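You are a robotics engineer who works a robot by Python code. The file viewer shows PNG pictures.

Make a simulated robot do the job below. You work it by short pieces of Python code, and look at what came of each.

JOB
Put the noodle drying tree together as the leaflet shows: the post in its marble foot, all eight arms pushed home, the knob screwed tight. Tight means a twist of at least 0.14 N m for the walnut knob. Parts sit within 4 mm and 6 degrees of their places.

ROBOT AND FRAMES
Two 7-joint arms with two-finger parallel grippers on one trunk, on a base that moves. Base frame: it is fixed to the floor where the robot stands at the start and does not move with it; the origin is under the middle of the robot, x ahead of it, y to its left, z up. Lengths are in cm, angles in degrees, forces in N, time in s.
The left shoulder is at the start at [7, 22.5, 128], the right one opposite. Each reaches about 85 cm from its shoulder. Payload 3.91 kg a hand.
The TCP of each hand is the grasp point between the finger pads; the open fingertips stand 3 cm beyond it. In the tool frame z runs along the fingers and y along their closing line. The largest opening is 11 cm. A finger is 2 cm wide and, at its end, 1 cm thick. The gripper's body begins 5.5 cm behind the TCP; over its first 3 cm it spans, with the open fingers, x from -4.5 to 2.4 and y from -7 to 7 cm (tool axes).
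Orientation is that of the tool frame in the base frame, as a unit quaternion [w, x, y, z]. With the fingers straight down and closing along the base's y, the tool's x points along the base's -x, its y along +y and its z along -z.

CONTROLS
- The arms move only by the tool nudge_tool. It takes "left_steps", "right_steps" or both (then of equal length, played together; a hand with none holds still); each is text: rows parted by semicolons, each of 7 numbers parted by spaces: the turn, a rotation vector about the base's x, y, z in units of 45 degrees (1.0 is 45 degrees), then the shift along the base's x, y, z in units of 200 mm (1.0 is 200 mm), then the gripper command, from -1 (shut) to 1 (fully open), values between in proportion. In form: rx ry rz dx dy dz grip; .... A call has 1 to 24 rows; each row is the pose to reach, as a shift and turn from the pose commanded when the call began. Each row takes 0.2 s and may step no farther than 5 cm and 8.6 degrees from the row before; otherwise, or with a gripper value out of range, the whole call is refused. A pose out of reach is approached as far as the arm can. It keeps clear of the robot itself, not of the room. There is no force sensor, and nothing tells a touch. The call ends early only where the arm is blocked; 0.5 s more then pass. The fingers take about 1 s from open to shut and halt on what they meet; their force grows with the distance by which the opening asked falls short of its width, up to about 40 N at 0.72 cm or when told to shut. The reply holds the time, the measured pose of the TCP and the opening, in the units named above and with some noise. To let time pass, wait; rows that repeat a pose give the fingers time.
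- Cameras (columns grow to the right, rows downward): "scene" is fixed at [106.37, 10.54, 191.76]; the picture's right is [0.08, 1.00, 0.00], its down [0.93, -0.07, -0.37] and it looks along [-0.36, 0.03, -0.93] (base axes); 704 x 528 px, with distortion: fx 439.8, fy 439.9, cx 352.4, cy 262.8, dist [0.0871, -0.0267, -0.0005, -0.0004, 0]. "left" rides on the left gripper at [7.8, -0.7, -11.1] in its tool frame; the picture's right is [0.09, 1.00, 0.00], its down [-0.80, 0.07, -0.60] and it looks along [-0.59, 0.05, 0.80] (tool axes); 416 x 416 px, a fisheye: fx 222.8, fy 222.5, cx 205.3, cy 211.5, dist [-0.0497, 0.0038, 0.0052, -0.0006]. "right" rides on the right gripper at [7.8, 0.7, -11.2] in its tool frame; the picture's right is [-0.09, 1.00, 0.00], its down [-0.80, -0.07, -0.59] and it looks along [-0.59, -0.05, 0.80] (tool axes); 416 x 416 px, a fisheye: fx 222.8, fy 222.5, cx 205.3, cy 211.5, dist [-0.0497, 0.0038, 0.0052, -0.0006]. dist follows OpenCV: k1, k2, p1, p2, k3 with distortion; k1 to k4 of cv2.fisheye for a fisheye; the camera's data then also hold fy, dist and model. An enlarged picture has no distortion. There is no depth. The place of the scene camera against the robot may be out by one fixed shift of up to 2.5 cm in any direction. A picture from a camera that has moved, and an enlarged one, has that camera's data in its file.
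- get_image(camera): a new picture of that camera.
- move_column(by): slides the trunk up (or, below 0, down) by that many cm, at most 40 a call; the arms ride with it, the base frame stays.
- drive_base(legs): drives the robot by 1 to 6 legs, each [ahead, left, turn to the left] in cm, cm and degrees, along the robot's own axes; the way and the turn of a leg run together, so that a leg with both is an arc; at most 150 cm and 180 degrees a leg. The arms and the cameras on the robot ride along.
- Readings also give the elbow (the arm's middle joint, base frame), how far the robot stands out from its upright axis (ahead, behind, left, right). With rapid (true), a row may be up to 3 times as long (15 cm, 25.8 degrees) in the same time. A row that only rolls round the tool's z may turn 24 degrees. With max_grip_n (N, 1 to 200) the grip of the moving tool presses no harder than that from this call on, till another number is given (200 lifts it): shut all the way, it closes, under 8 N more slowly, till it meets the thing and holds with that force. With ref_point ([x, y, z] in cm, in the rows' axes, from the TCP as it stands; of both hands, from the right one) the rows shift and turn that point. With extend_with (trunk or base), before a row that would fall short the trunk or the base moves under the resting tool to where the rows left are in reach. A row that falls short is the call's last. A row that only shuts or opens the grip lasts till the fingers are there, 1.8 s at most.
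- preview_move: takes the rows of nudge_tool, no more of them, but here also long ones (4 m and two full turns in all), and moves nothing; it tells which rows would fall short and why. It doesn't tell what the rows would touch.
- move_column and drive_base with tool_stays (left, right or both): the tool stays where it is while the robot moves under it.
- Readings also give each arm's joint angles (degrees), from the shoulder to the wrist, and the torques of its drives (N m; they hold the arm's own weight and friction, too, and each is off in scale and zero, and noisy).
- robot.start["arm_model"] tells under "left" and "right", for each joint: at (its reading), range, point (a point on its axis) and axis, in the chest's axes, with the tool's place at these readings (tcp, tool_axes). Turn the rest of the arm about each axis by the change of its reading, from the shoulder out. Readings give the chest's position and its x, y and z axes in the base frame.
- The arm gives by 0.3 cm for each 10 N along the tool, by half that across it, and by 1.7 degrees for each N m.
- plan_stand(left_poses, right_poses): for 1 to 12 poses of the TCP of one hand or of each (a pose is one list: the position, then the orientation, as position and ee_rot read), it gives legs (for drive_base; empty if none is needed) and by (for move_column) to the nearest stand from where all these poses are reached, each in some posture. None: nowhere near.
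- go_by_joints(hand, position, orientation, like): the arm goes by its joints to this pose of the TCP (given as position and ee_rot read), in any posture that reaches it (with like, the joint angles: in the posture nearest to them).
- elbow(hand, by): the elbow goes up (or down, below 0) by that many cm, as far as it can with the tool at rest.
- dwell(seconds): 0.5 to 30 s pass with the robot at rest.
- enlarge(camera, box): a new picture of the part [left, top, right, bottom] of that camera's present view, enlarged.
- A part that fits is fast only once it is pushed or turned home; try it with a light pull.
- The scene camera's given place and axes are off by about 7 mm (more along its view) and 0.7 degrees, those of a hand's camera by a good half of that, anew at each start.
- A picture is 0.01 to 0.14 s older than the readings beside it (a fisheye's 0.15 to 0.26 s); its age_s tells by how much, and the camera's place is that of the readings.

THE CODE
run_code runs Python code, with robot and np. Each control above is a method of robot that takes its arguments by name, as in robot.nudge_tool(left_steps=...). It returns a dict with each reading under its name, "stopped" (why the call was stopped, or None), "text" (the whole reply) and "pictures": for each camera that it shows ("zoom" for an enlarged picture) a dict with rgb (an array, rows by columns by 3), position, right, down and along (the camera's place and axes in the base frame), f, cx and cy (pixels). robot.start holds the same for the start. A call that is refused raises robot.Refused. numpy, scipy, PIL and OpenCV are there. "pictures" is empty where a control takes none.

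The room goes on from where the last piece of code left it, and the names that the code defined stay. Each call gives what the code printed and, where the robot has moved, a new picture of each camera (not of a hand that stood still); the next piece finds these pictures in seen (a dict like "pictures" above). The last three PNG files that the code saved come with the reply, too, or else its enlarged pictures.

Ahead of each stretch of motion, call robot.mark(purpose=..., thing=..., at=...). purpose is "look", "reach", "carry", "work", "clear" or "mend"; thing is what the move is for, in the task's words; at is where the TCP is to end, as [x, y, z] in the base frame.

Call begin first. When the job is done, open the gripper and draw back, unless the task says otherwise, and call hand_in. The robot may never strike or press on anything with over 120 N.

Request:
begin()

```text
The code runs in /workdir/runs/start0.
t: 0.0
left_position: [48.06, 39.64, 113.15]
left_ee_rot: [-0.001, 0.0, 1.0, -0.001]
left_opening: 10.99
left_joint angles: [-31.6, 130.0, 26.9, 95.4, -74.7, 31.8, 120.0]
left_joint torques: [12.82, 9.34, 7.41, -3.78, -0.05, 0.0, 0.0]
left_elbow: [19.26, 44.84, 144.28]
right_position: [30.8, -0.52, 121.5]
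right_ee_rot: [0.0, 0.0, 1.0, 0.0]
right_opening: 11.0
right_joint angles: [137.4, 19.4, -92.5, 120.4, -76.3, 44.8, -164.4]
right_joint torques: [11.08, 4.02, 4.38, -4.76, -0.16, 0.02, 0.06]
right_elbow: [26.73, -30.77, 149.39]
trunk travel left (down, up): [-77.5, 16.5]
robot x, y, heading: [0.06, -0.03, 0.4]
stands out: [53.1, 26.5, 53.0, 36.2]
chest position: [0.37, 0.11, 128.06]
chest axes: [[1.0, 0.0, -0.0035], [0.0, 1.0, -0.0015], [0.0035, 0.0015, 1.0]]
at 0 s; pictures: scene, right, left
```

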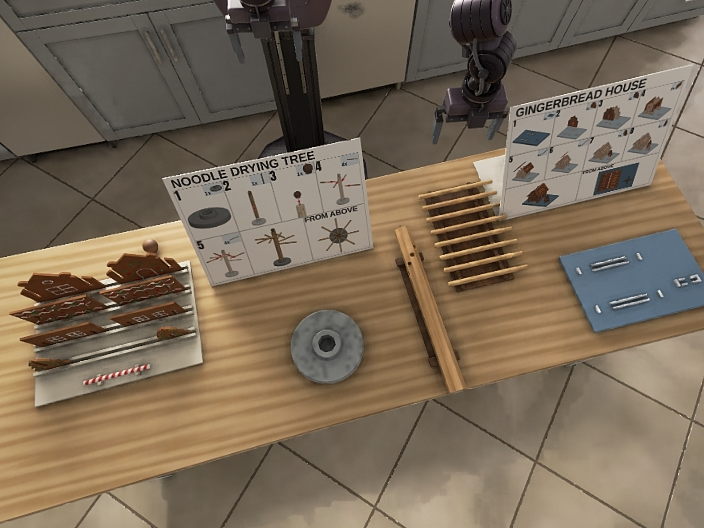

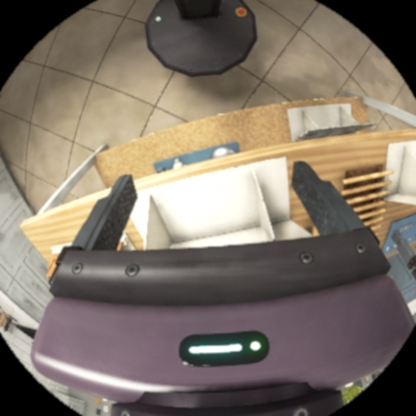

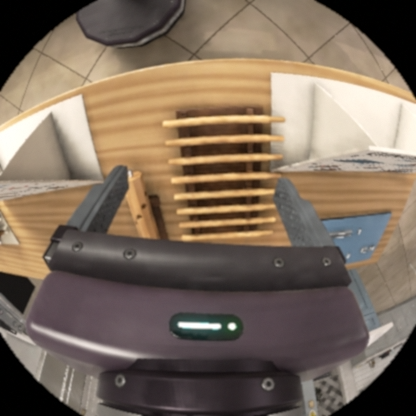

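```python
import numpy as np, cv2, json
from PIL import Image
print(robot.start.keys())
def save(p,name):
    Image.fromarray(np.asarray(p['rgb']).astype(np.uint8)).save(name)
def zoom(cam,box,name):
    r=robot.enlarge(camera=cam,box=box)
    p=r['pictures']['zoom']
    save(p,name)
    return p
z1=zoom('scene',[160,130,380,295],'z1.png')
print({k:v for k,v in z1.items() if k!='rgb'}, z1['rgb'].shape)
z2=zoom('scene',[380,170,540,290],'z2.png')
z3=zoom('scene',[280,280,480,400],'z3.png')
print(robot.start['text'])
print(robot.start['arm_model'])
for c,p in robot.start['pictures'].items(): print(c,{k:v for k,v in p.items() if k!='rgb'})
```

```text
dict_keys(['stopped', 'text', 't', 'left_position', 'left_ee_rot', 'left_opening', 'left_joint angles', 'left_joint torques', 'left_elbow', 'right_position', 'right_ee_rot', 'right_opening', 'right_joint angles', 'right_joint torques', 'right_elbow', 'trunk travel left (down, up)', 'robot x, y, heading', 'stands out', 'chest position', 'chest axes', 'pictures', 'arm_model'])
{'position': array([106.37,  10.54, 191.76]), 'right': array([0.0765, 0.9971, 0.    ]), 'down': array([ 0.9279, -0.0712, -0.366 ]), 'along': array([-0.3649,  0.028 , -0.9306]), 'f': 1408.2, 'cx': 610.9, 'cy': 421.6, 'age_s': 0.089} (525, 704, 3)
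t: 0.0
left_position: [48.06, 39.64, 113.15]
left_ee_rot: [-0.001, 0.0, 1.0, -0.001]
left_opening: 10.99
left_joint angles: [-31.6, 130.0, 26.9, 95.4, -74.7, 31.8, 120.0]
left_joint torques: [12.82, 9.34, 7.41, -3.78, -0.05, 0.0, 0.0]
left_elbow: [19.26, 44.84, 144.28]
right_position: [30.8, -0.52, 121.5]
right_ee_rot: [0.0, 0.0, 1.0, 0.0]
right_opening: 11.0
right_joint angles: [137.4, 19.4, -92.5, 120.4, -76.3, 44.8, -164.4]
right_joint torques: [11.08, 4.02, 4.38, -4.76, -0.16, 0.02, 0.06]
right_elbow: [26.73, -30.77, 149.39]
trunk travel left (down, up): [-77.5, 16.5]
robot x, y, heading: [0.06, -0.03, 0.4]
stands out: [53.1, 26.5, 53.0, 36.2]
chest position: [0.37, 0.11, 128.06]
chest axes: [[1.0, 0.0, -0.0035], [0.0, 1.0, -0.0015], [0.0035, 0.0015, 1.0]]
{'left': {'at': [-31.58, 129.98, 26.93, 95.44, -74.68, 31.82, 120.04], 'range': [[-66.0, 170.0], [-23.0, 147.0], [-147.0, 147.0], [2.0, 144.0], [-84.0, 84.0], [-115.0, 115.0], [-172.0, 172.0]], 'point': [[6.55, 15.31, 0.07], [6.55, 22.31, 0.08], [9.56, 29.2, 5.02], [18.47, 44.69, 16.23], [45.13, 35.84, 11.03], [47.15, 39.28, 4.68], [47.19, 39.29, -0.82]], 'axis': [[0.0, -1.0, -0.0015], [0.8538, 0.0008, -0.5207], [-0.3346, -0.7654, -0.5497], [0.031, 0.5741, -0.8182], [-0.4224, -0.7344, -0.5313], [-0.8655, 0.5009, -0.0043], [-0.0061, -0.0019, 1.0]], 'slides': [False, False, False, False, False, False, False], 'tcp': [47.27, 39.31, -14.32], 'tool_axes': [[-1.0, 0.0003, -0.0061], [0.0003, 1.0, 0.0019], [0.0061, 0.0019, -1.0]]}, 'right': {'at': [137.39, 19.36, -92.55, 120.38, -76.34, 44.82, -164.38], 'range': [[-66.0, 170.0], [-23.0, 147.0], [-147.0, 147.0], [2.0, 144.0], [-84.0, 84.0], [-115.0, 115.0], [-172.0, 172.0]], 'point': [[6.55, -15.69, 0.02], [6.55, -22.69, 0.01], [12.28, -25.68, 6.27], [26.15, -30.78, 21.33],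 [24.64, -2.44, 18.02], [29.76, -1.0, 12.74], [29.8, -0.99, 7.24]], 'axis': [[0.0, -1.0, -0.0015], [0.7384, 0.001, -0.6744], [0.6362, -0.3325, 0.6962], [-0.7277, 0.041, 0.6846], [0.6784, 0.1896, 0.7098], [-0.2698, 0.9629, 0.0007], [0.0064, 0.0025, -1.0]], 'slides': [False, False, False, False, False, False, False], 'tcp': [29.88, -0.96, -6.26], 'tool_axes': [[-1.0, -0.0005, -0.0064], [-0.0006, 1.0, 0.0025], [0.0064, 0.0025, -1.0]]}}
scene {'position': array([106.37,  10.54, 191.76]), 'right': array([0.0765, 0.9971, 0.    ]), 'down': array([ 0.9279, -0.0712, -0.366 ]), 'along': array([-0.3649,  0.028 , -0.9306]), 'f': 439.8, 'cx': 352.4, 'cy': 262.8, 'fy': 439.9, 'dist': array([ 0.0871, -0.0267, -0.0005, -0.0004,  0.    ]), 'model': 'radial', 'age_s': 0.089}
right {'position': array([ 22.92,   0.15, 132.63]), 'right': array([ 0.0879,  0.9962, -0.0012]), 'down': array([ 0.8017, -0.07  ,  0.5938]), 'along': array([ 0.5913, -0.0532, -0.8047]), 'f': 222.8, 'cx': 205.3, 'cy': 211.5, 'fy': 222.5, 'dist': array([-0.0497,  0.0038,  0.0052, -0.0006]), 'model': 'fisheye', 'age_s': 0.216}
left {'position': array([ 40.21,  38.92, 124.25]), 'right': array([-0.0864,  0.9962, -0.0016]), 'down': array([0.801 , 0.0704, 0.5944]), 'along': array([ 0.5923,  0.05  , -0.8042]), 'f': 222.8, 'cx': 205.3, 'cy': 211.5, 'fy': 222.5, 'dist': array([-0.0497,  0.0038,  0.0052, -0.0006]), 'model': 'fisheye', 'age_s': 0.184}
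at 0 s; pictures: z1.png, z2.png, z3.png
```

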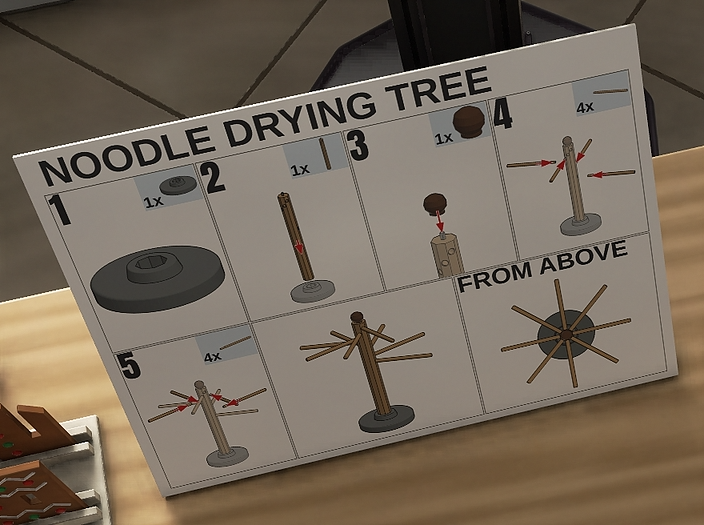

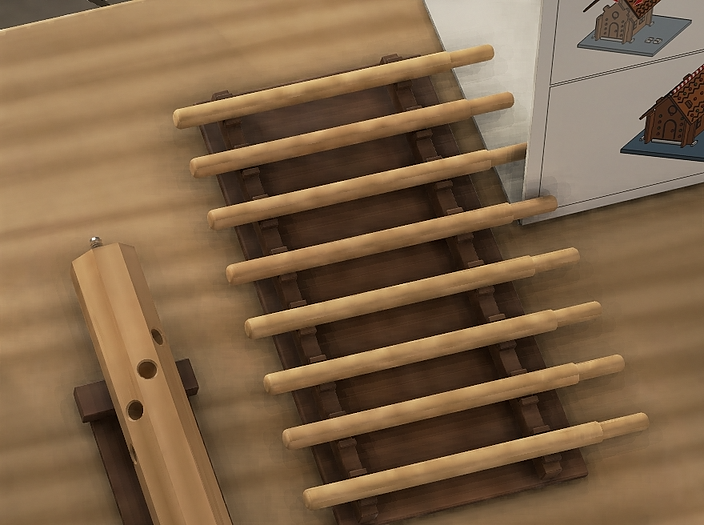

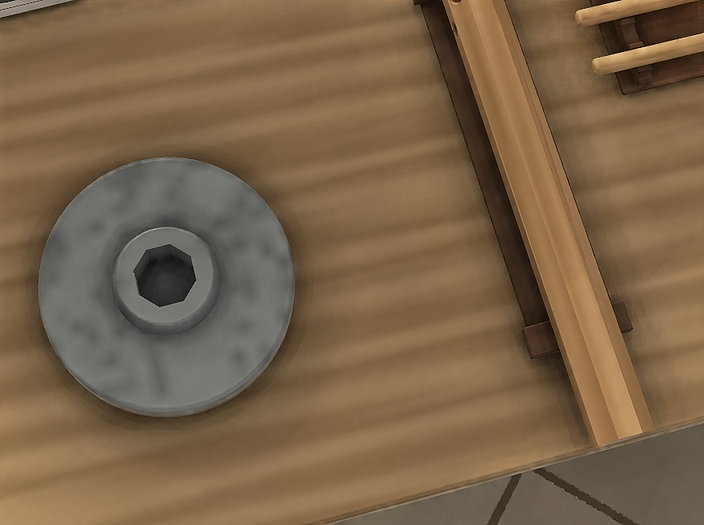

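```python
za=zoom('scene',[215,150,325,235],'z1.png')
zb=zoom('scene',[265,135,375,220],'z2.png')
zc=zoom('scene',[180,200,290,285],'z3.png')
```

```text
at 0 s; pictures: z1.png, z2.png, z3.png
```

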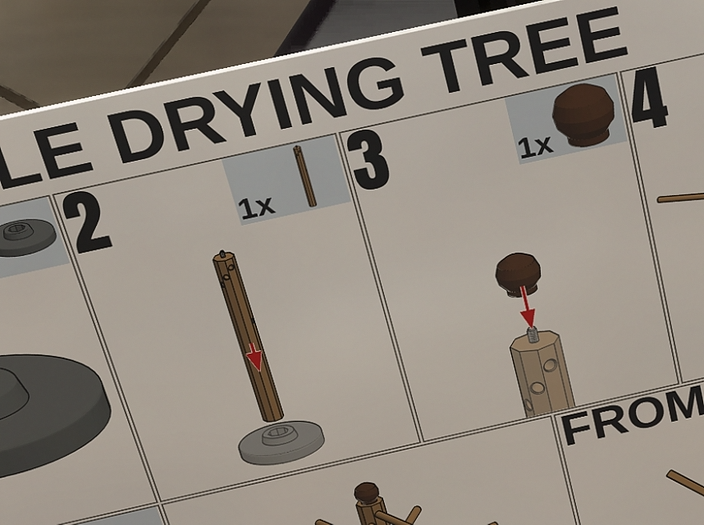

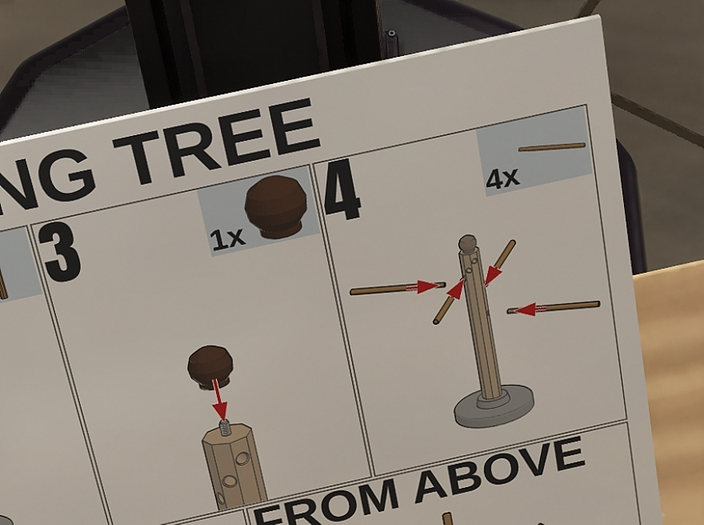

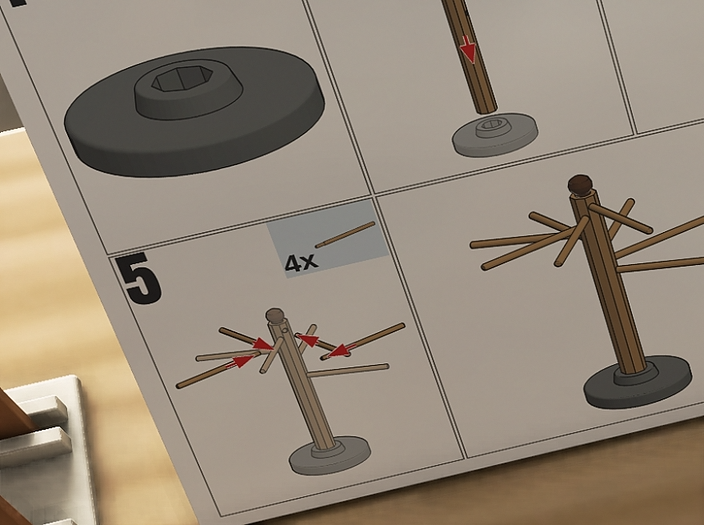

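```python
zd=zoom('scene',[110,215,200,283],'z1.png')
ze=zoom('scene',[365,215,455,283],'z2.png')
zf=zoom('scene',[270,300,390,390],'z3.png')
```

```text
at 0 s; pictures: z1.png, z2.png, z3.png
```

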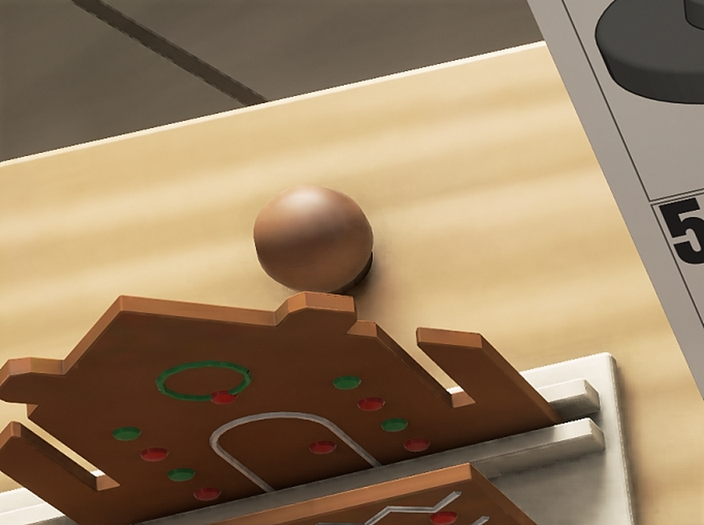

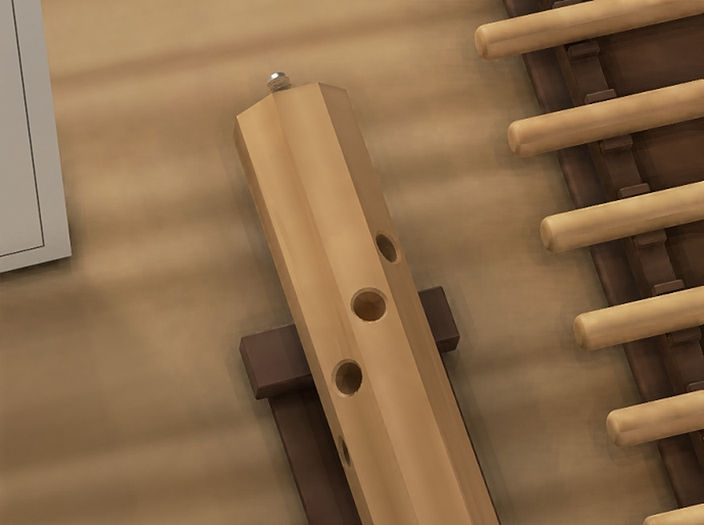

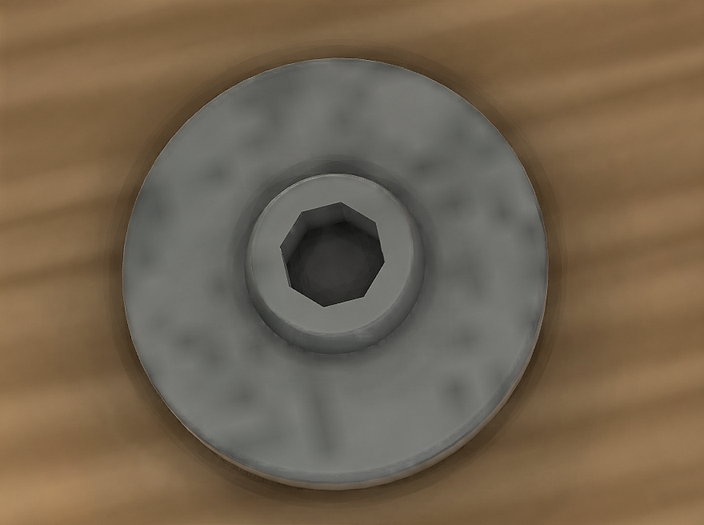

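```python
zg=zoom('scene',[240,215,320,275],'z1.png')
zh=zoom('left',[110,80,310,280],'z2.png')
zi=zoom('scene',[300,160,380,220],'z3.png')
print({k:v for k,v in zh.items() if k!='rgb'}, zh['rgb'].shape)
```

```text
{'position': array([ 40.21,  38.92, 124.25]), 'right': array([-0.0864,  0.9962, -0.0016]), 'down': array([0.801 , 0.0704, 0.5944]), 'along': array([ 0.5923,  0.05  , -0.8042]), 'f': 359.9, 'cx': 195.9, 'cy': 282.9, 'age_s': 0.184} (416, 416, 3)
at 0 s; pictures: z1.png, z2.png, z3.png
```

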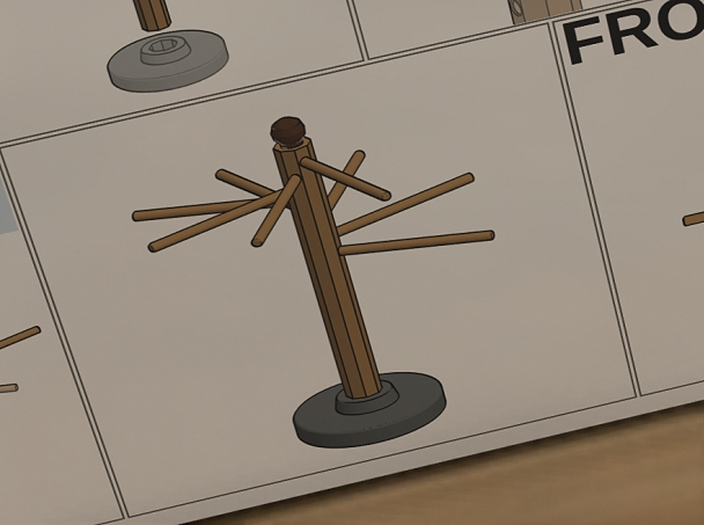

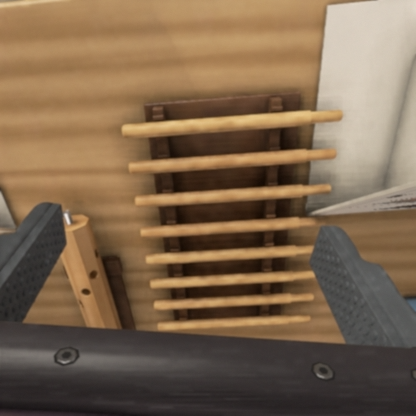

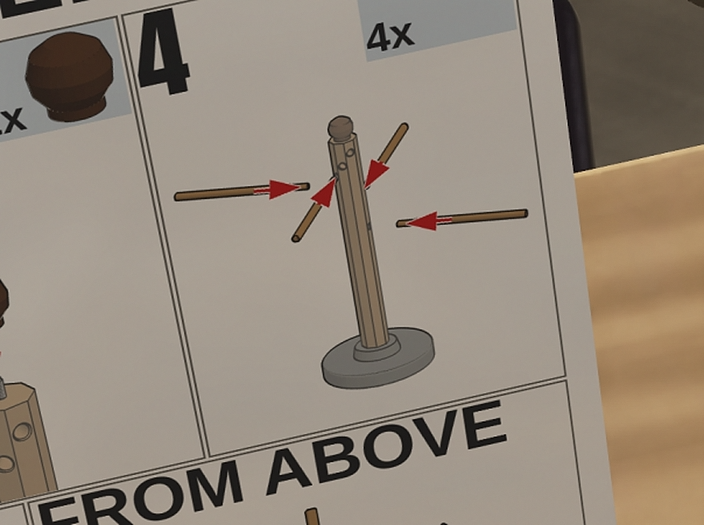

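```python
from scipy.spatial.transform import Rotation as Rot
from scipy.optimize import least_squares
def ray(p,u,v):
    f=p['f']; fy=p.get('fy',f)
    x=(u-p['cx'])/f; y=(v-p['cy'])/fy
    m=p.get('model',None)
    if m=='radial':
        pt=cv2.undistortPoints(np.array([[[u,v]]],float),np.array([[f,0,p['cx']],[0,fy,p['cy']],[0,0,1]]),np.array(p['dist'],float))[0,0]
        d=np.array([pt[0],pt[1],1])
    elif m=='fisheye':
        k=p['dist']; td=np.hypot(x,y); t=td
        for i in range(20):
            t=t-(t*(1+k[0]*t**2+k[1]*t**4+k[2]*t**6+k[3]*t**8)-td)/(1+3*k[0]*t**2+5*k[1]*t**4+7*k[2]*t**6+9*k[3]*t**8)
        d=np.array([x/td*np.sin(t),y/td*np.sin(t),np.cos(t)]) if td>1e-9 else np.array([0,0,1.])
    else: d=np.array([x,y,1])
    D=d[0]*np.array(p['right'])+d[1]*np.array(p['down'])+d[2]*np.array(p['along'])
    return np.array(p['position'],float),D/np.linalg.norm(D)
def proj(p,X):
    X=np.atleast_2d(np.array(X,float))-np.array(p['position'])
    c=np.stack([X@np.array(p['right']),X@np.array(p['down']),X@np.array(p['along'])],1)
    f=p['f']; fy=p.get('fy',f); m=p.get('model',None)
    if m=='fisheye':
        k=p['dist']; r=np.hypot(c[:,0],c[:,1])+1e-12; t=np.arctan2(r,c[:,2])
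        td=t*(1+k[0]*t**2+k[1]*t**4+k[2]*t**6+k[3]*t**8)
        x=c[:,0]/r*td; y=c[:,1]/r*td
    else:
        x=c[:,0]/c[:,2]; y=c[:,1]/c[:,2]
        if m=='radial':
            k1,k2,p1,p2,k3=p['dist']; r2=x*x+y*y; s=1+k1*r2+k2*r2**2+k3*r2**3
            x,y=x*s+2*p1*x*y+p2*(r2+2*x*x), y*s+p1*(r2+2*y*y)+2*p2*x*y
    o=np.stack([x*f+p['cx'],y*fy+p['cy']],1)
    return o[0] if len(o)==1 else o
def onz(p,u,v,z):
    o,d=ray(p,u,v); return o+d*(z-o[2])/d[2]
def tri(obs):
    A=np.zeros((3,3));b=np.zeros(3); R=[ray(*o) for o in obs]
    for o,d in R:
        M=np.eye(3)-np.outer(d,d);A+=M;b+=M@o
    X=np.linalg.solve(A,b)
    return X,[float(np.linalg.norm(np.cross(X-o,d))) for o,d in R]
np.set_printoptions(precision=2,suppress=True,linewidth=160)
S0=robot.start['pictures']['scene'];L0=robot.start['pictures']['left'];R0=robot.start['pictures']['right']
# arms' ends
sl=[(177,119),(193,168),(210,219),(229,274),(248,328),(267,384),(286,439),(307,499)]
sr=[(493,52),(512,100),None,(556,204),(578,256),(600,309),(623,363),(647,420)]
ll=[(123,130),(130,168),(136,201),(142,233),(147,259),(151,284),(155,305),(159,327)]
lr=[(342,116),(336,154),(331,188),None,None,None,(313,297),(311,319)]
for i in range(8):
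    print(i,tri([(z2,*sl[i]),(zh,*ll[i])]), tri([(z2,*sr[i]),(zh,*lr[i])]) if sr[i] and lr[i] else None)
print('stud',tri([(ze,278,77),(zh,66,212)]))
print('hole',tri([(ze,369,305),(zh,93,274)]),tri([(ze,347,377),(zh,86,292)]))
print('tray corner',tri([(z2,190,104),(zh,145,104)]))
def big(p,name,s=3,box=None):
    im=Image.fromarray(np.asarray(p['rgb']).astype(np.uint8))
    if box: im=im.crop(box)
    im.resize((im.width*s,im.height*s),Image.BICUBIC).save(name)
big(L0,'a.png',2);big(R0,'b.png',2);big(S0,'c.png',2)
```

```text
0 (array([49.06, 32.78, 89.34]), [0.14757451631518329, 0.14757451631517296]) (array([46.13, 52.38, 89.86]), [0.029802034655258186, 0.029802034655261538])
1 (array([52.5 , 33.32, 89.4 ]), [0.18458948909430975, 0.18458948909430264]) (array([49.44, 52.95, 89.69]), [0.02327503826555693, 0.02327503826555266])
2 (array([55.92, 33.86, 89.35]), [0.16922435007809014, 0.16922435007807488]) None
3 (array([59.58, 34.47, 89.39]), [0.17167094348998746, 0.17167094348997983]) None
4 (array([63.02, 35.07, 89.26]), [0.12325572984242333, 0.12325572984242412]) None
5 (array([66.57, 35.61, 89.28]), [0.08836751386048387, 0.08836751386048038]) None
6 (array([69.95, 36.18, 89.18]), [0.05689131290429699, 0.05689131290429261]) (array([66.87, 55.94, 89.33]), [0.1609926451316884, 0.1609926451316871])
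7 (array([73.62, 36.78, 89.29]), [0.061328278243058636, 0.06132827824305638]) (array([70.44, 56.61, 89.36]), [0.08795817313339753, 0.08795817313340154])
stud (array([57.27, 26.81, 90.34]), [0.21894863653298613, 0.21894863653297736])
hole (array([65.34, 28.82, 89.73]), [0.12879630653137922, 0.12879630653138033]) (array([67.9 , 27.8 , 89.99]), [0.170957594079247, 0.1709575940792331])
tray corner (array([47.  , 34.36, 87.29]), [0.35920110678973927, 0.3592011067897366])
at 0 s; pictures: a.png, b.png, c.png
```

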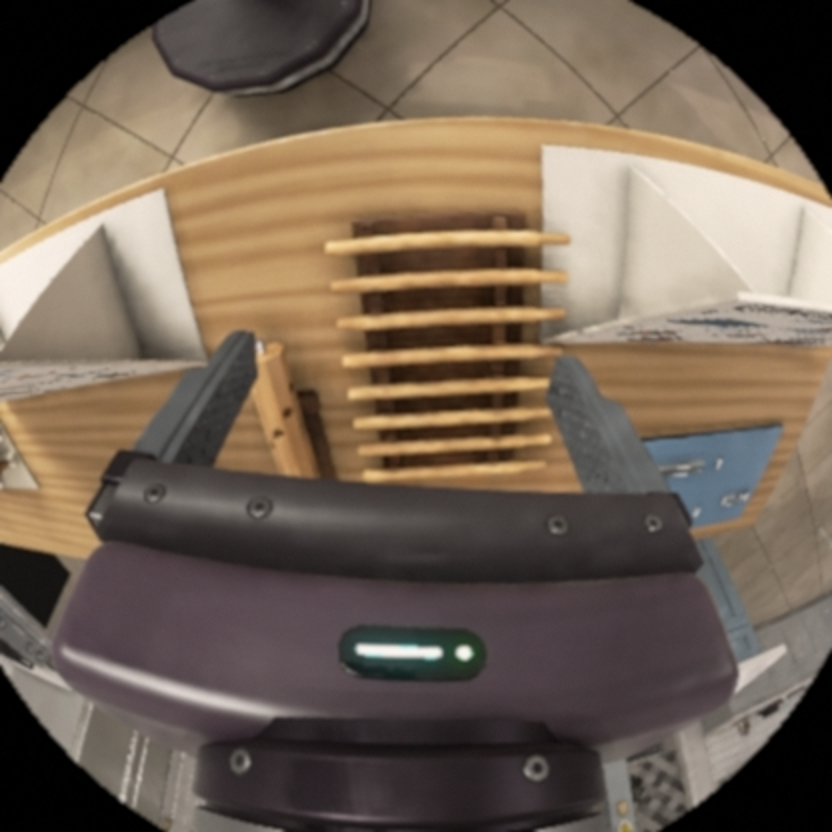

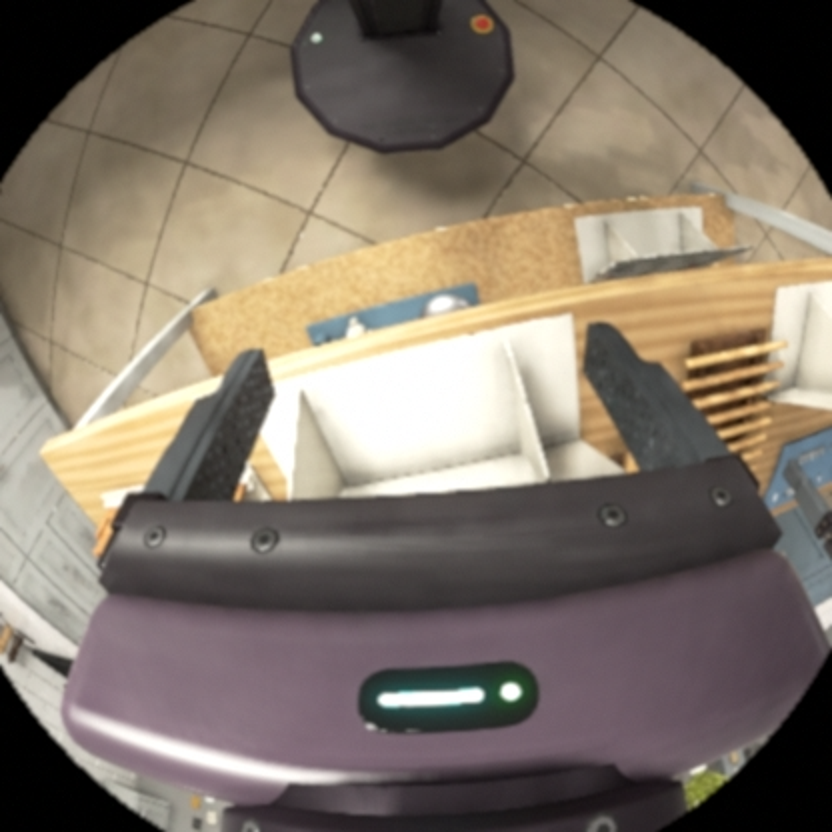

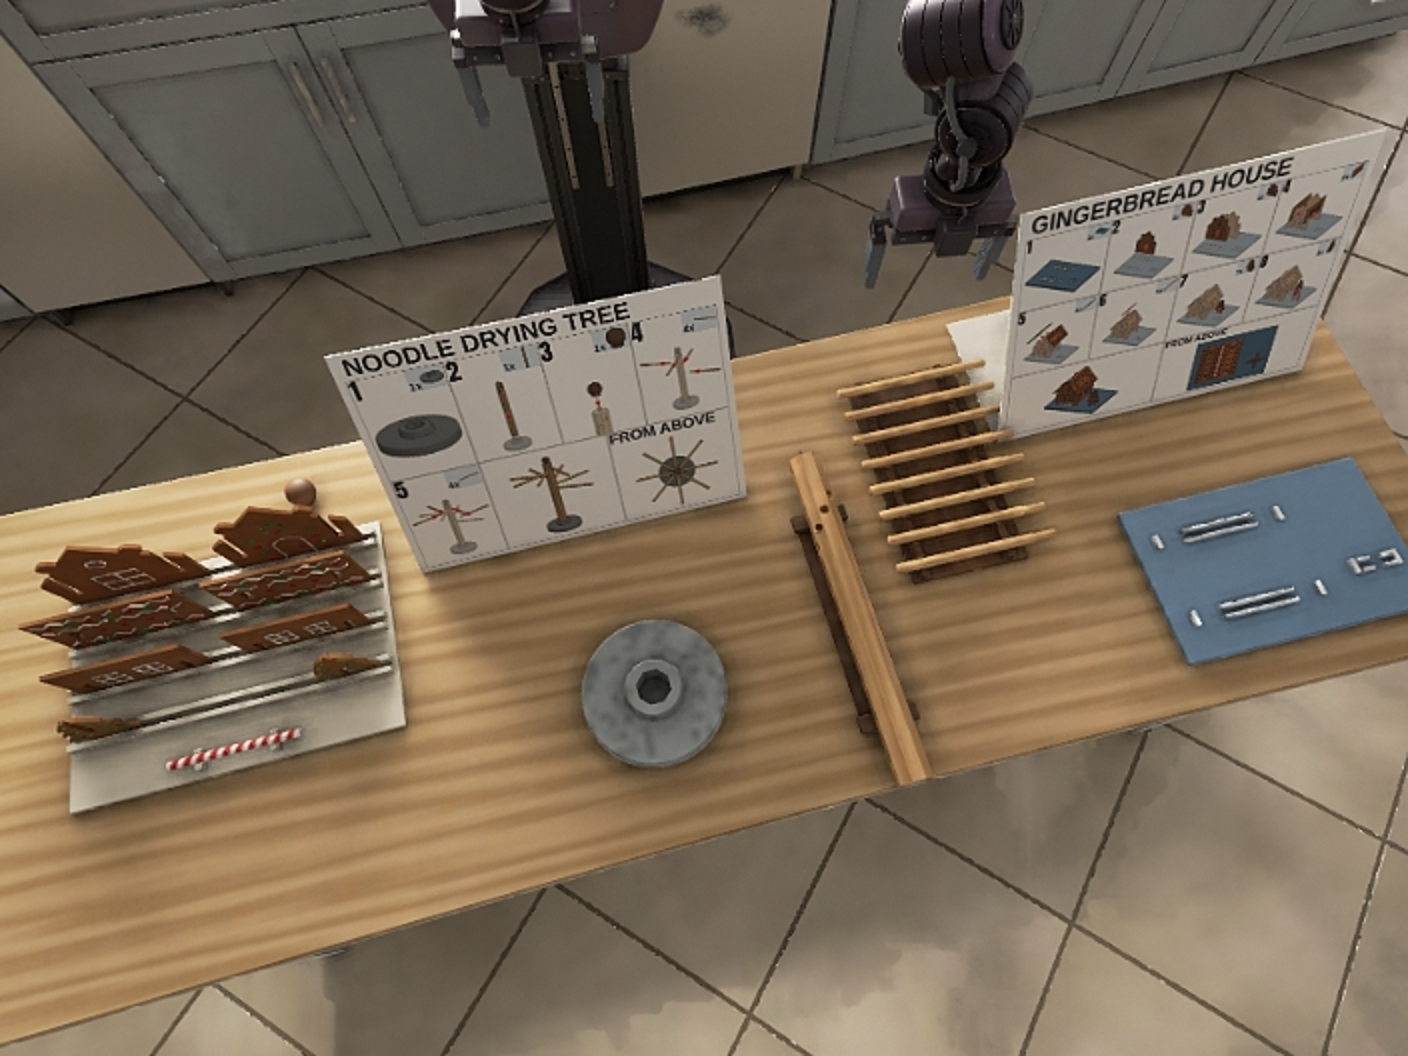

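```python
print('leaflet G base corner',tri([(S0,946/2,323/2),(L0,542/2,146/2)]))
print('leaflet G foot corner',tri([(z2,524,223),(zh,307,215)]))
print('leaflet N foot corner',tri([(S0,746/2,497/2),(L0,207/2,362/2)]))
print('blue corner',tri([(S0,1352/2,459/2),(L0,782/2,424/2)]))
print('leaflet N base corner',tri([(R0,572/2,315/2),(L0,163/2,189/2)]))
print('leaflet G base corner',tri([(R0,775/2,288/2),(L0,542/2,146/2)]))
print('arm0',tri([(R0,687/2,364/2),(zh,123,130)]),tri([(R0,787/2,345/2),(zh,342,116)]))
for zt in (85,86):
    print(zt)
    for n,(u,v) in dict(near1=(0,517),near2=(1008,296),far1=(0,1043),far2=(1408,658),endR=(1323,320),endR2=(1408,485),lf1=(426,573),lf2=(746,497),foot=(654,695),gb1=(380,522),gb2=(406,725),gb3=(70,812),blue=(1117,513),blue2=(1190,662),gl=(1000,440),gl2=(1303,371)).items():
        print(' ',n,onz(S0,u/2,v/2,zt))
print('knob',onz(zd,313,238,88))
print('post end',onz(z3,623,438,89.8))
print('foot socket',onz(zf,332,254,90))
for z in (105,110,115): print('leaflet top',onz(S0,325/2,355/2,z),onz(S0,720/2,276/2,z))
print('table end', onz(R0,40/2,445/2,85.5))
```

```text
leaflet G base corner (array([38.63, 49.01, 88.46]), [0.08092954500478823, 0.08092954500480493])
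leaflet G foot corner (array([56.76, 52.77, 87.68]), [0.10837599416870514, 0.10837599416871223])
leaflet N foot corner (array([61.74, 19.47, 86.81]), [0.15874190733812205, 0.1587419073381304])
blue corner (array([62.99, 95.64, 87.18]), [0.5297185825322003, 0.5297185825321944])
leaflet N base corner (array([43.01, 16.89, 87.07]), [0.3775470304541144, 0.3775470304541057])
leaflet G base corner (array([38.06, 49.83, 86.77]), [0.5646146612671044, 0.5646146612671207])
arm0 (array([48.59, 33.15, 89.81]), [0.41978269343496294, 0.4197826934349606]) (array([45.57, 52.52, 89.95]), [0.5738947050516556, 0.5738947050516632])
85
  near1 [ 56.62 -74.35  85.  ]
  near2 [32.68 59.68 85.  ]
  far1 [115.23 -61.71  85.  ]
  far2 [87.7  95.49 85.  ]
  endR [ 40.68 101.15  85.  ]
  endR2 [ 65.86 103.54  85.  ]
  lf1 [ 68.24 -21.94  85.  ]
  lf2 [60.88 19.49 85.  ]
  foot [85.97  5.95 85.  ]
  gb1 [ 60.81 -28.03  85.  ]
  gb2 [ 87.08 -23.42  85.  ]
  gb3 [ 93.33 -59.42  85.  ]
  blue [66.85 66.9  85.  ]
  blue2 [86.55 70.57 85.  ]
  gl [55.24 54.21 85.  ]
  gl2 [48.34 96.09 85.  ]
86
  near1 [ 57.09 -73.56  86.  ]
  near2 [33.37 59.22 86.  ]
  far1 [115.14 -61.03  86.  ]
  far2 [87.88 94.7  86.  ]
  endR [ 41.3 100.3  86. ]
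  endR2 [ 66.24 102.67  86.  ]
  lf1 [ 68.6  -21.63  86.  ]
  lf2 [61.3 19.4 86. ]
  foot [86.16  5.99 86.  ]
  gb1 [ 61.24 -27.67  86.  ]
  gb2 [ 87.26 -23.1   86.  ]
  gb3 [ 93.45 -58.77  86.  ]
  blue [67.22 66.37 86.  ]
  blue2 [86.74 70.   86.  ]
  gl [55.72 53.8  86.  ]
  gl2 [48.89 95.29 86.  ]
knob [ 57.16 -36.99  88.  ]
post end [98.46 34.48 89.8 ]
foot socket [85.96  6.13 90.  ]
leaflet top [ 48.53 -27.88 105.  ] [ 40.85  17.38 105.  ]
leaflet top [ 51.86 -25.67 110.  ] [ 44.62  16.98 110.  ]
leaflet top [ 55.2  -23.45 115.  ] [ 48.4   16.59 115.  ]
table end [ 56.59 -75.07  85.5 ]
at 0 s; pictures: none, as the robot has not moved
```

```python
def planemap(p,z,xr,yr,s):
    xs=np.arange(xr[0],xr[1],1/s); ys=np.arange(yr[0],yr[1],1/s)
    X,Y=np.meshgrid(xs,ys,indexing='ij')
    P=np.stack([X.ravel(),Y.ravel(),np.full(X.size,z)],1)
    uv=proj(p,P).astype(np.float32)
    c=(P-p['position'])@np.array(p['along'])/np.linalg.norm(P-p['position'],axis=1)
    uv[c<(0.3 if p.get('model')=='fisheye' else 0.6)]=-10
    im=cv2.remap(np.asarray(p['rgb']).astype(np.uint8),uv[:,0].reshape(X.shape),uv[:,1].reshape(X.shape),cv2.INTER_CUBIC)
    return im
def grid(im,xr,yr,s,step):
    im=im.copy()
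    for x in range(int(np.ceil(xr[0]/step))*step,xr[1],step):
        r=int((x-xr[0])*s); cv2.line(im,(0,r),(im.shape[1],r),(0,255,255),1); cv2.putText(im,str(x),(2,r-2),0,0.4,(255,255,0),1)
    for y in range(int(np.ceil(yr[0]/step))*step,yr[1],step):
        c=int((y-yr[0])*s); cv2.line(im,(c,0),(c,im.shape[0]),(0,255,255),1); cv2.putText(im,str(y),(c+2,12),0,0.4,(255,255,0),1)
    return im
xr=(-150,300);yr=(-300,300)
for p,n in((S0,'a.png'),(R0,'b.png'),(L0,'c.png')):
    Image.fromarray(grid(planemap(p,0,xr,yr,1.6),xr,yr,1.6,50)).save(n)
```

```text
at 0 s; pictures: a.png, b.png, c.png
```

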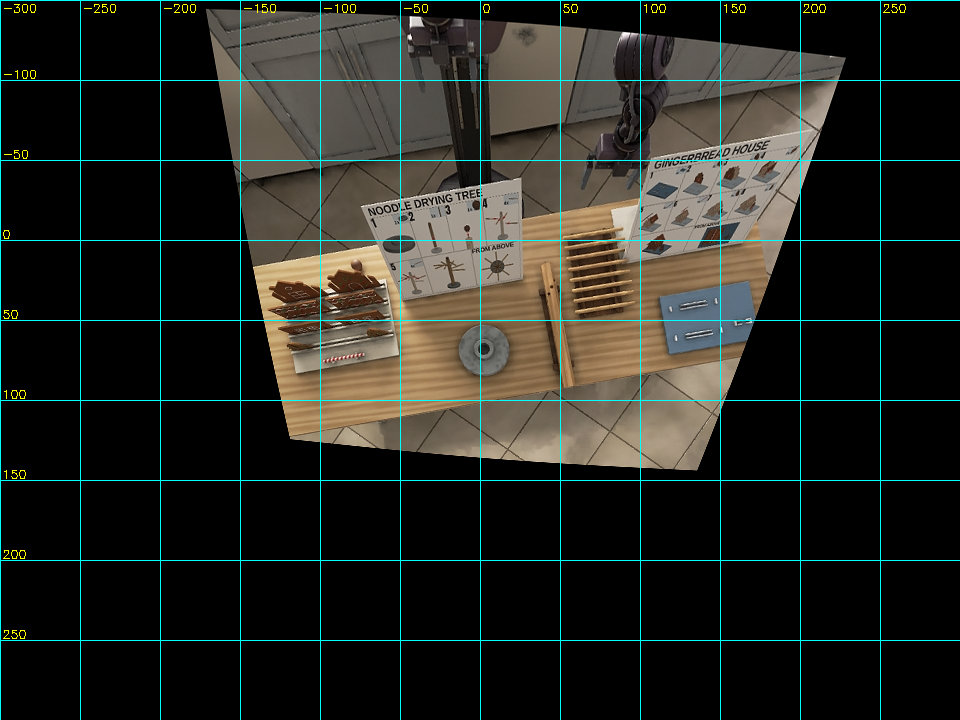

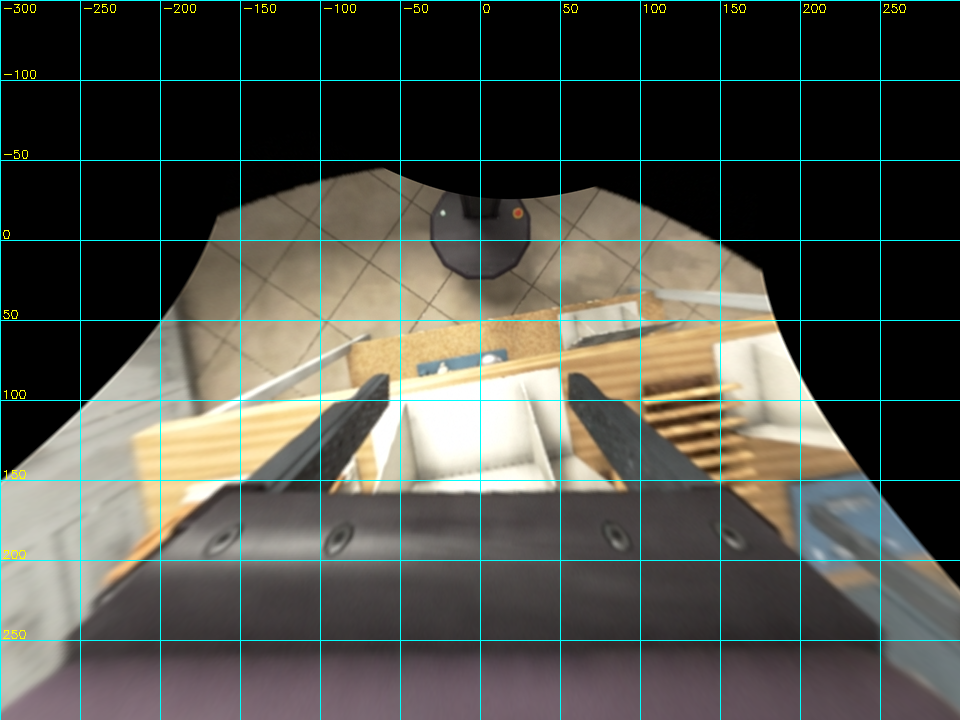

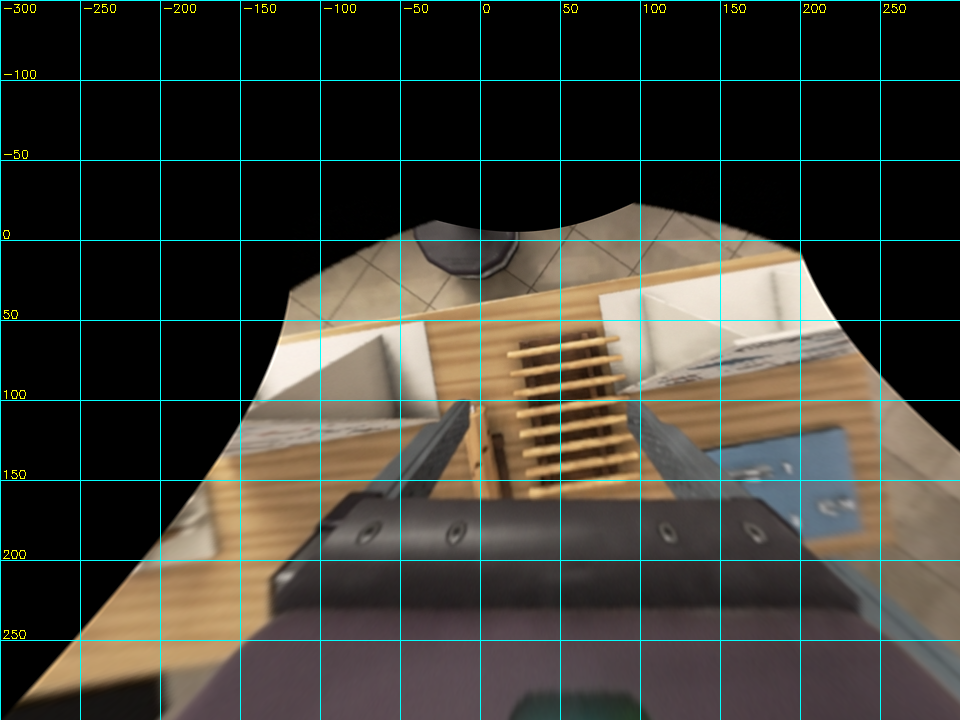

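```python
def view(p,yaw,pitch,fov=100,n=700):
    a=np.radians(yaw);b=np.radians(pitch)
    al=np.array([np.cos(a)*np.cos(b),np.sin(a)*np.cos(b),np.sin(b)]); ri=np.array([np.sin(a),-np.cos(a),0]); do=np.cross(al,ri)
    f=n/2/np.tan(np.radians(fov/2)); U,V=np.meshgrid(np.arange(n)-n/2,np.arange(n)-n/2)
    D=al*f+U[...,None]*ri+V[...,None]*do
    uv=proj(p,D.reshape(-1,3)+p['position']).astype(np.float32)
    return cv2.remap(np.asarray(p['rgb']).astype(np.uint8),uv[:,0].reshape(n,n),uv[:,1].reshape(n,n),cv2.INTER_CUBIC),dict(position=p['position'],right=ri,down=do,along=al,f=f,cx=n/2,cy=n/2)
vL,cL=view(L0,0,-25,130,1000);Image.fromarray(vL).save('a.png')
vR,cR=view(R0,0,-25,130,1000);Image.fromarray(vR).save('b.png')
zs=zoom('right',[140,120,260,200],'c.png')
```

```text
at 0 s; pictures: a.png, b.png, c.png
```

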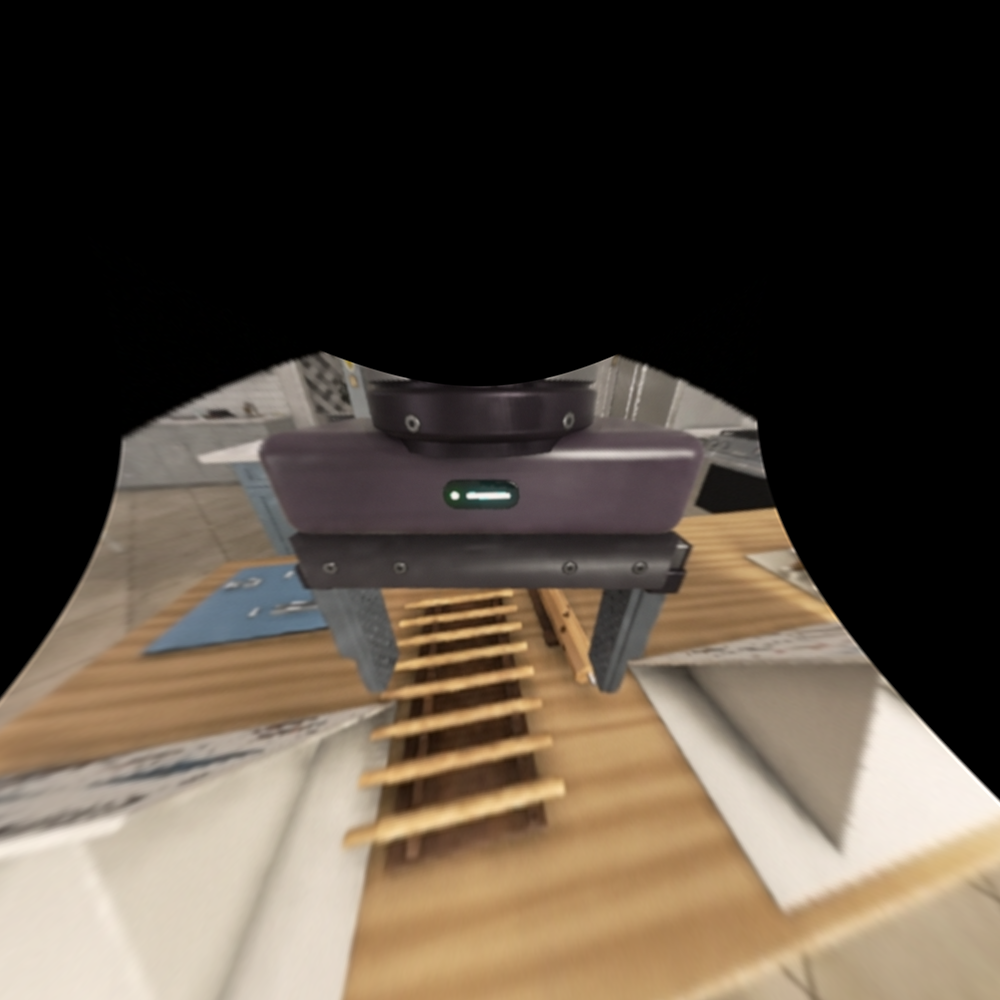

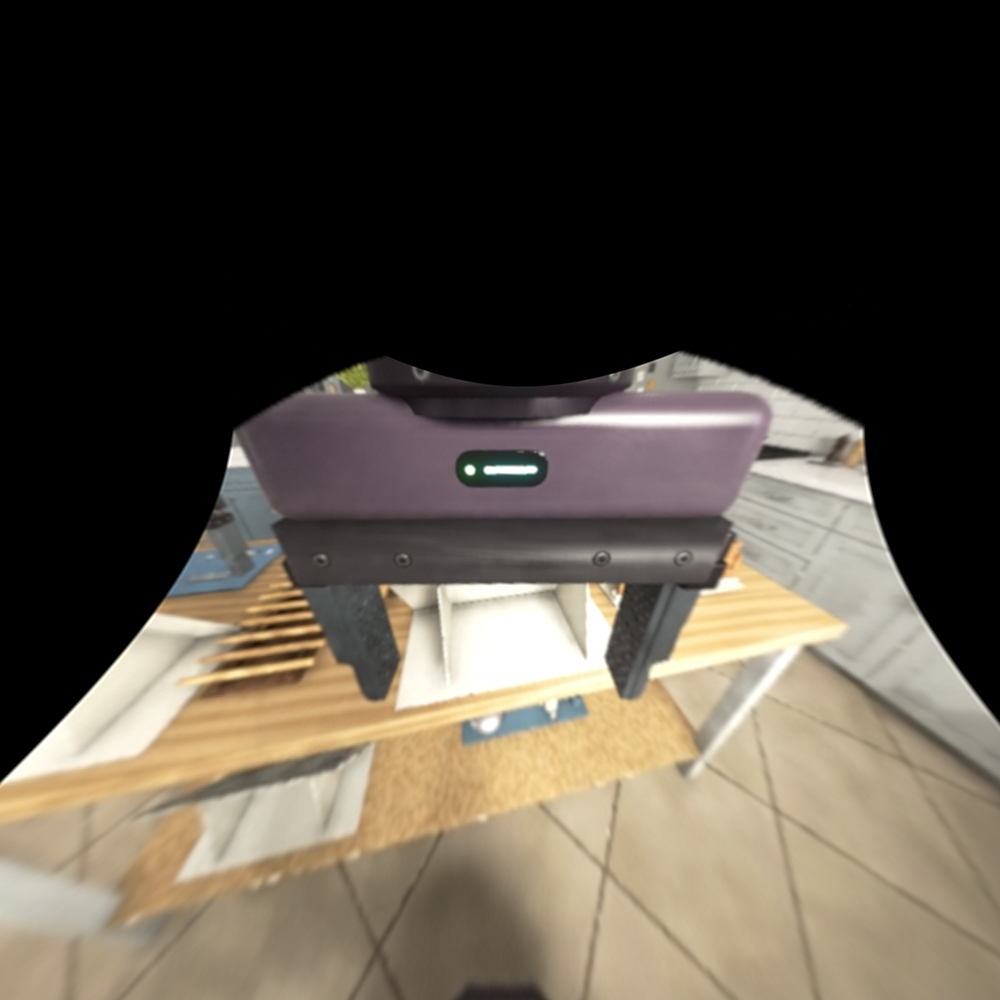

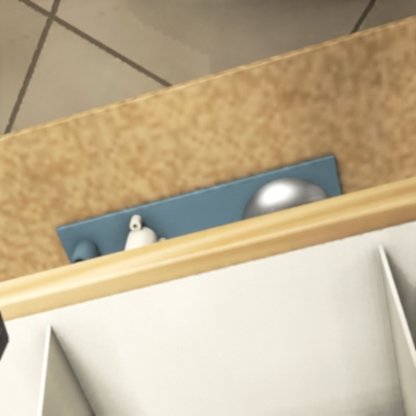

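```python
print(onz(cL,200,458,91),onz(cL,262,440,91),onz(cL,262,458,91),onz(cL,283,555,0),onz(cL,243,488,60))
print('right cabinets',onz(cR,815,645,0),onz(cR,1000,790,0),onz(cR,755,475,88),onz(cR,868,503,88))
print('legs',onz(cR,692,778,0),onz(cR,150,940,0))
print('table corner',onz(cR,847,625,86.5))
print('black',onz(cL,700,510,0),onz(cL,710,468,88))
a=zoom('left',[330,240,416,400],'a.png')
b=zoom('left',[0,230,90,390],'b.png')
c=zoom('right',[340,210,416,350],'c.png')
```

```text
[166.16 203.88  91.  ] [218.42 218.13  91.  ] [166.16 169.79  91.  ] [197.69 220.63   0.  ] [198.81 227.29  60.  ]
right cabinets [ 109.45 -181.54    0.  ] [  55.49 -183.36    0.  ] [ 153.42 -149.84   88.  ] [ 115.5  -162.05   88.  ]
legs [ 58.42 -72.51   0.  ] [29.68 93.49  0.  ]
table corner [ 57.43 -75.42  86.5 ]
black [ 279.34 -192.03    0.  ] [157.42 -70.56  88.  ]
at 0 s; pictures: a.png, b.png, c.png
```

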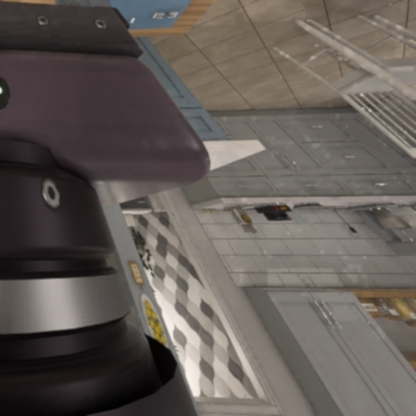

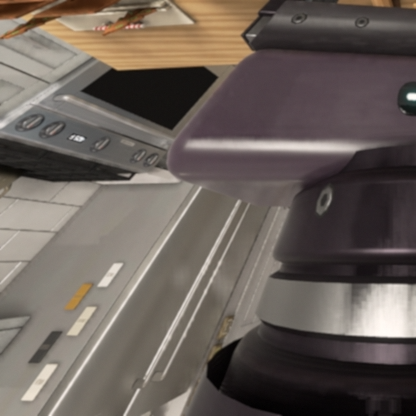

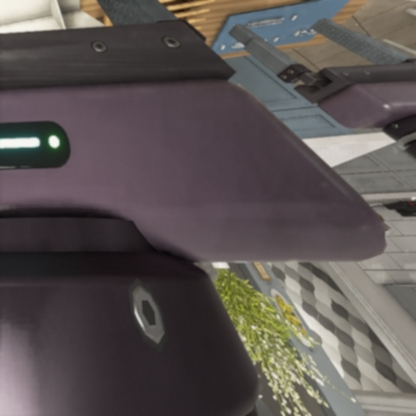

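```python
pt=zoom('scene',[385,218,445,278],'a.png')
pb=zoom('scene',[420,345,480,400],'b.png')
rt=zoom('scene',[485,240,535,280],'c.png')
for p in (pt,pb,rt): print(p['f'],p['rgb'].shape)
```

```text
3853.4 (525, 704, 3)
4241.0 (525, 704, 3)
5818.6 (525, 704, 3)
at 0 s; pictures: a.png, b.png, c.png
```

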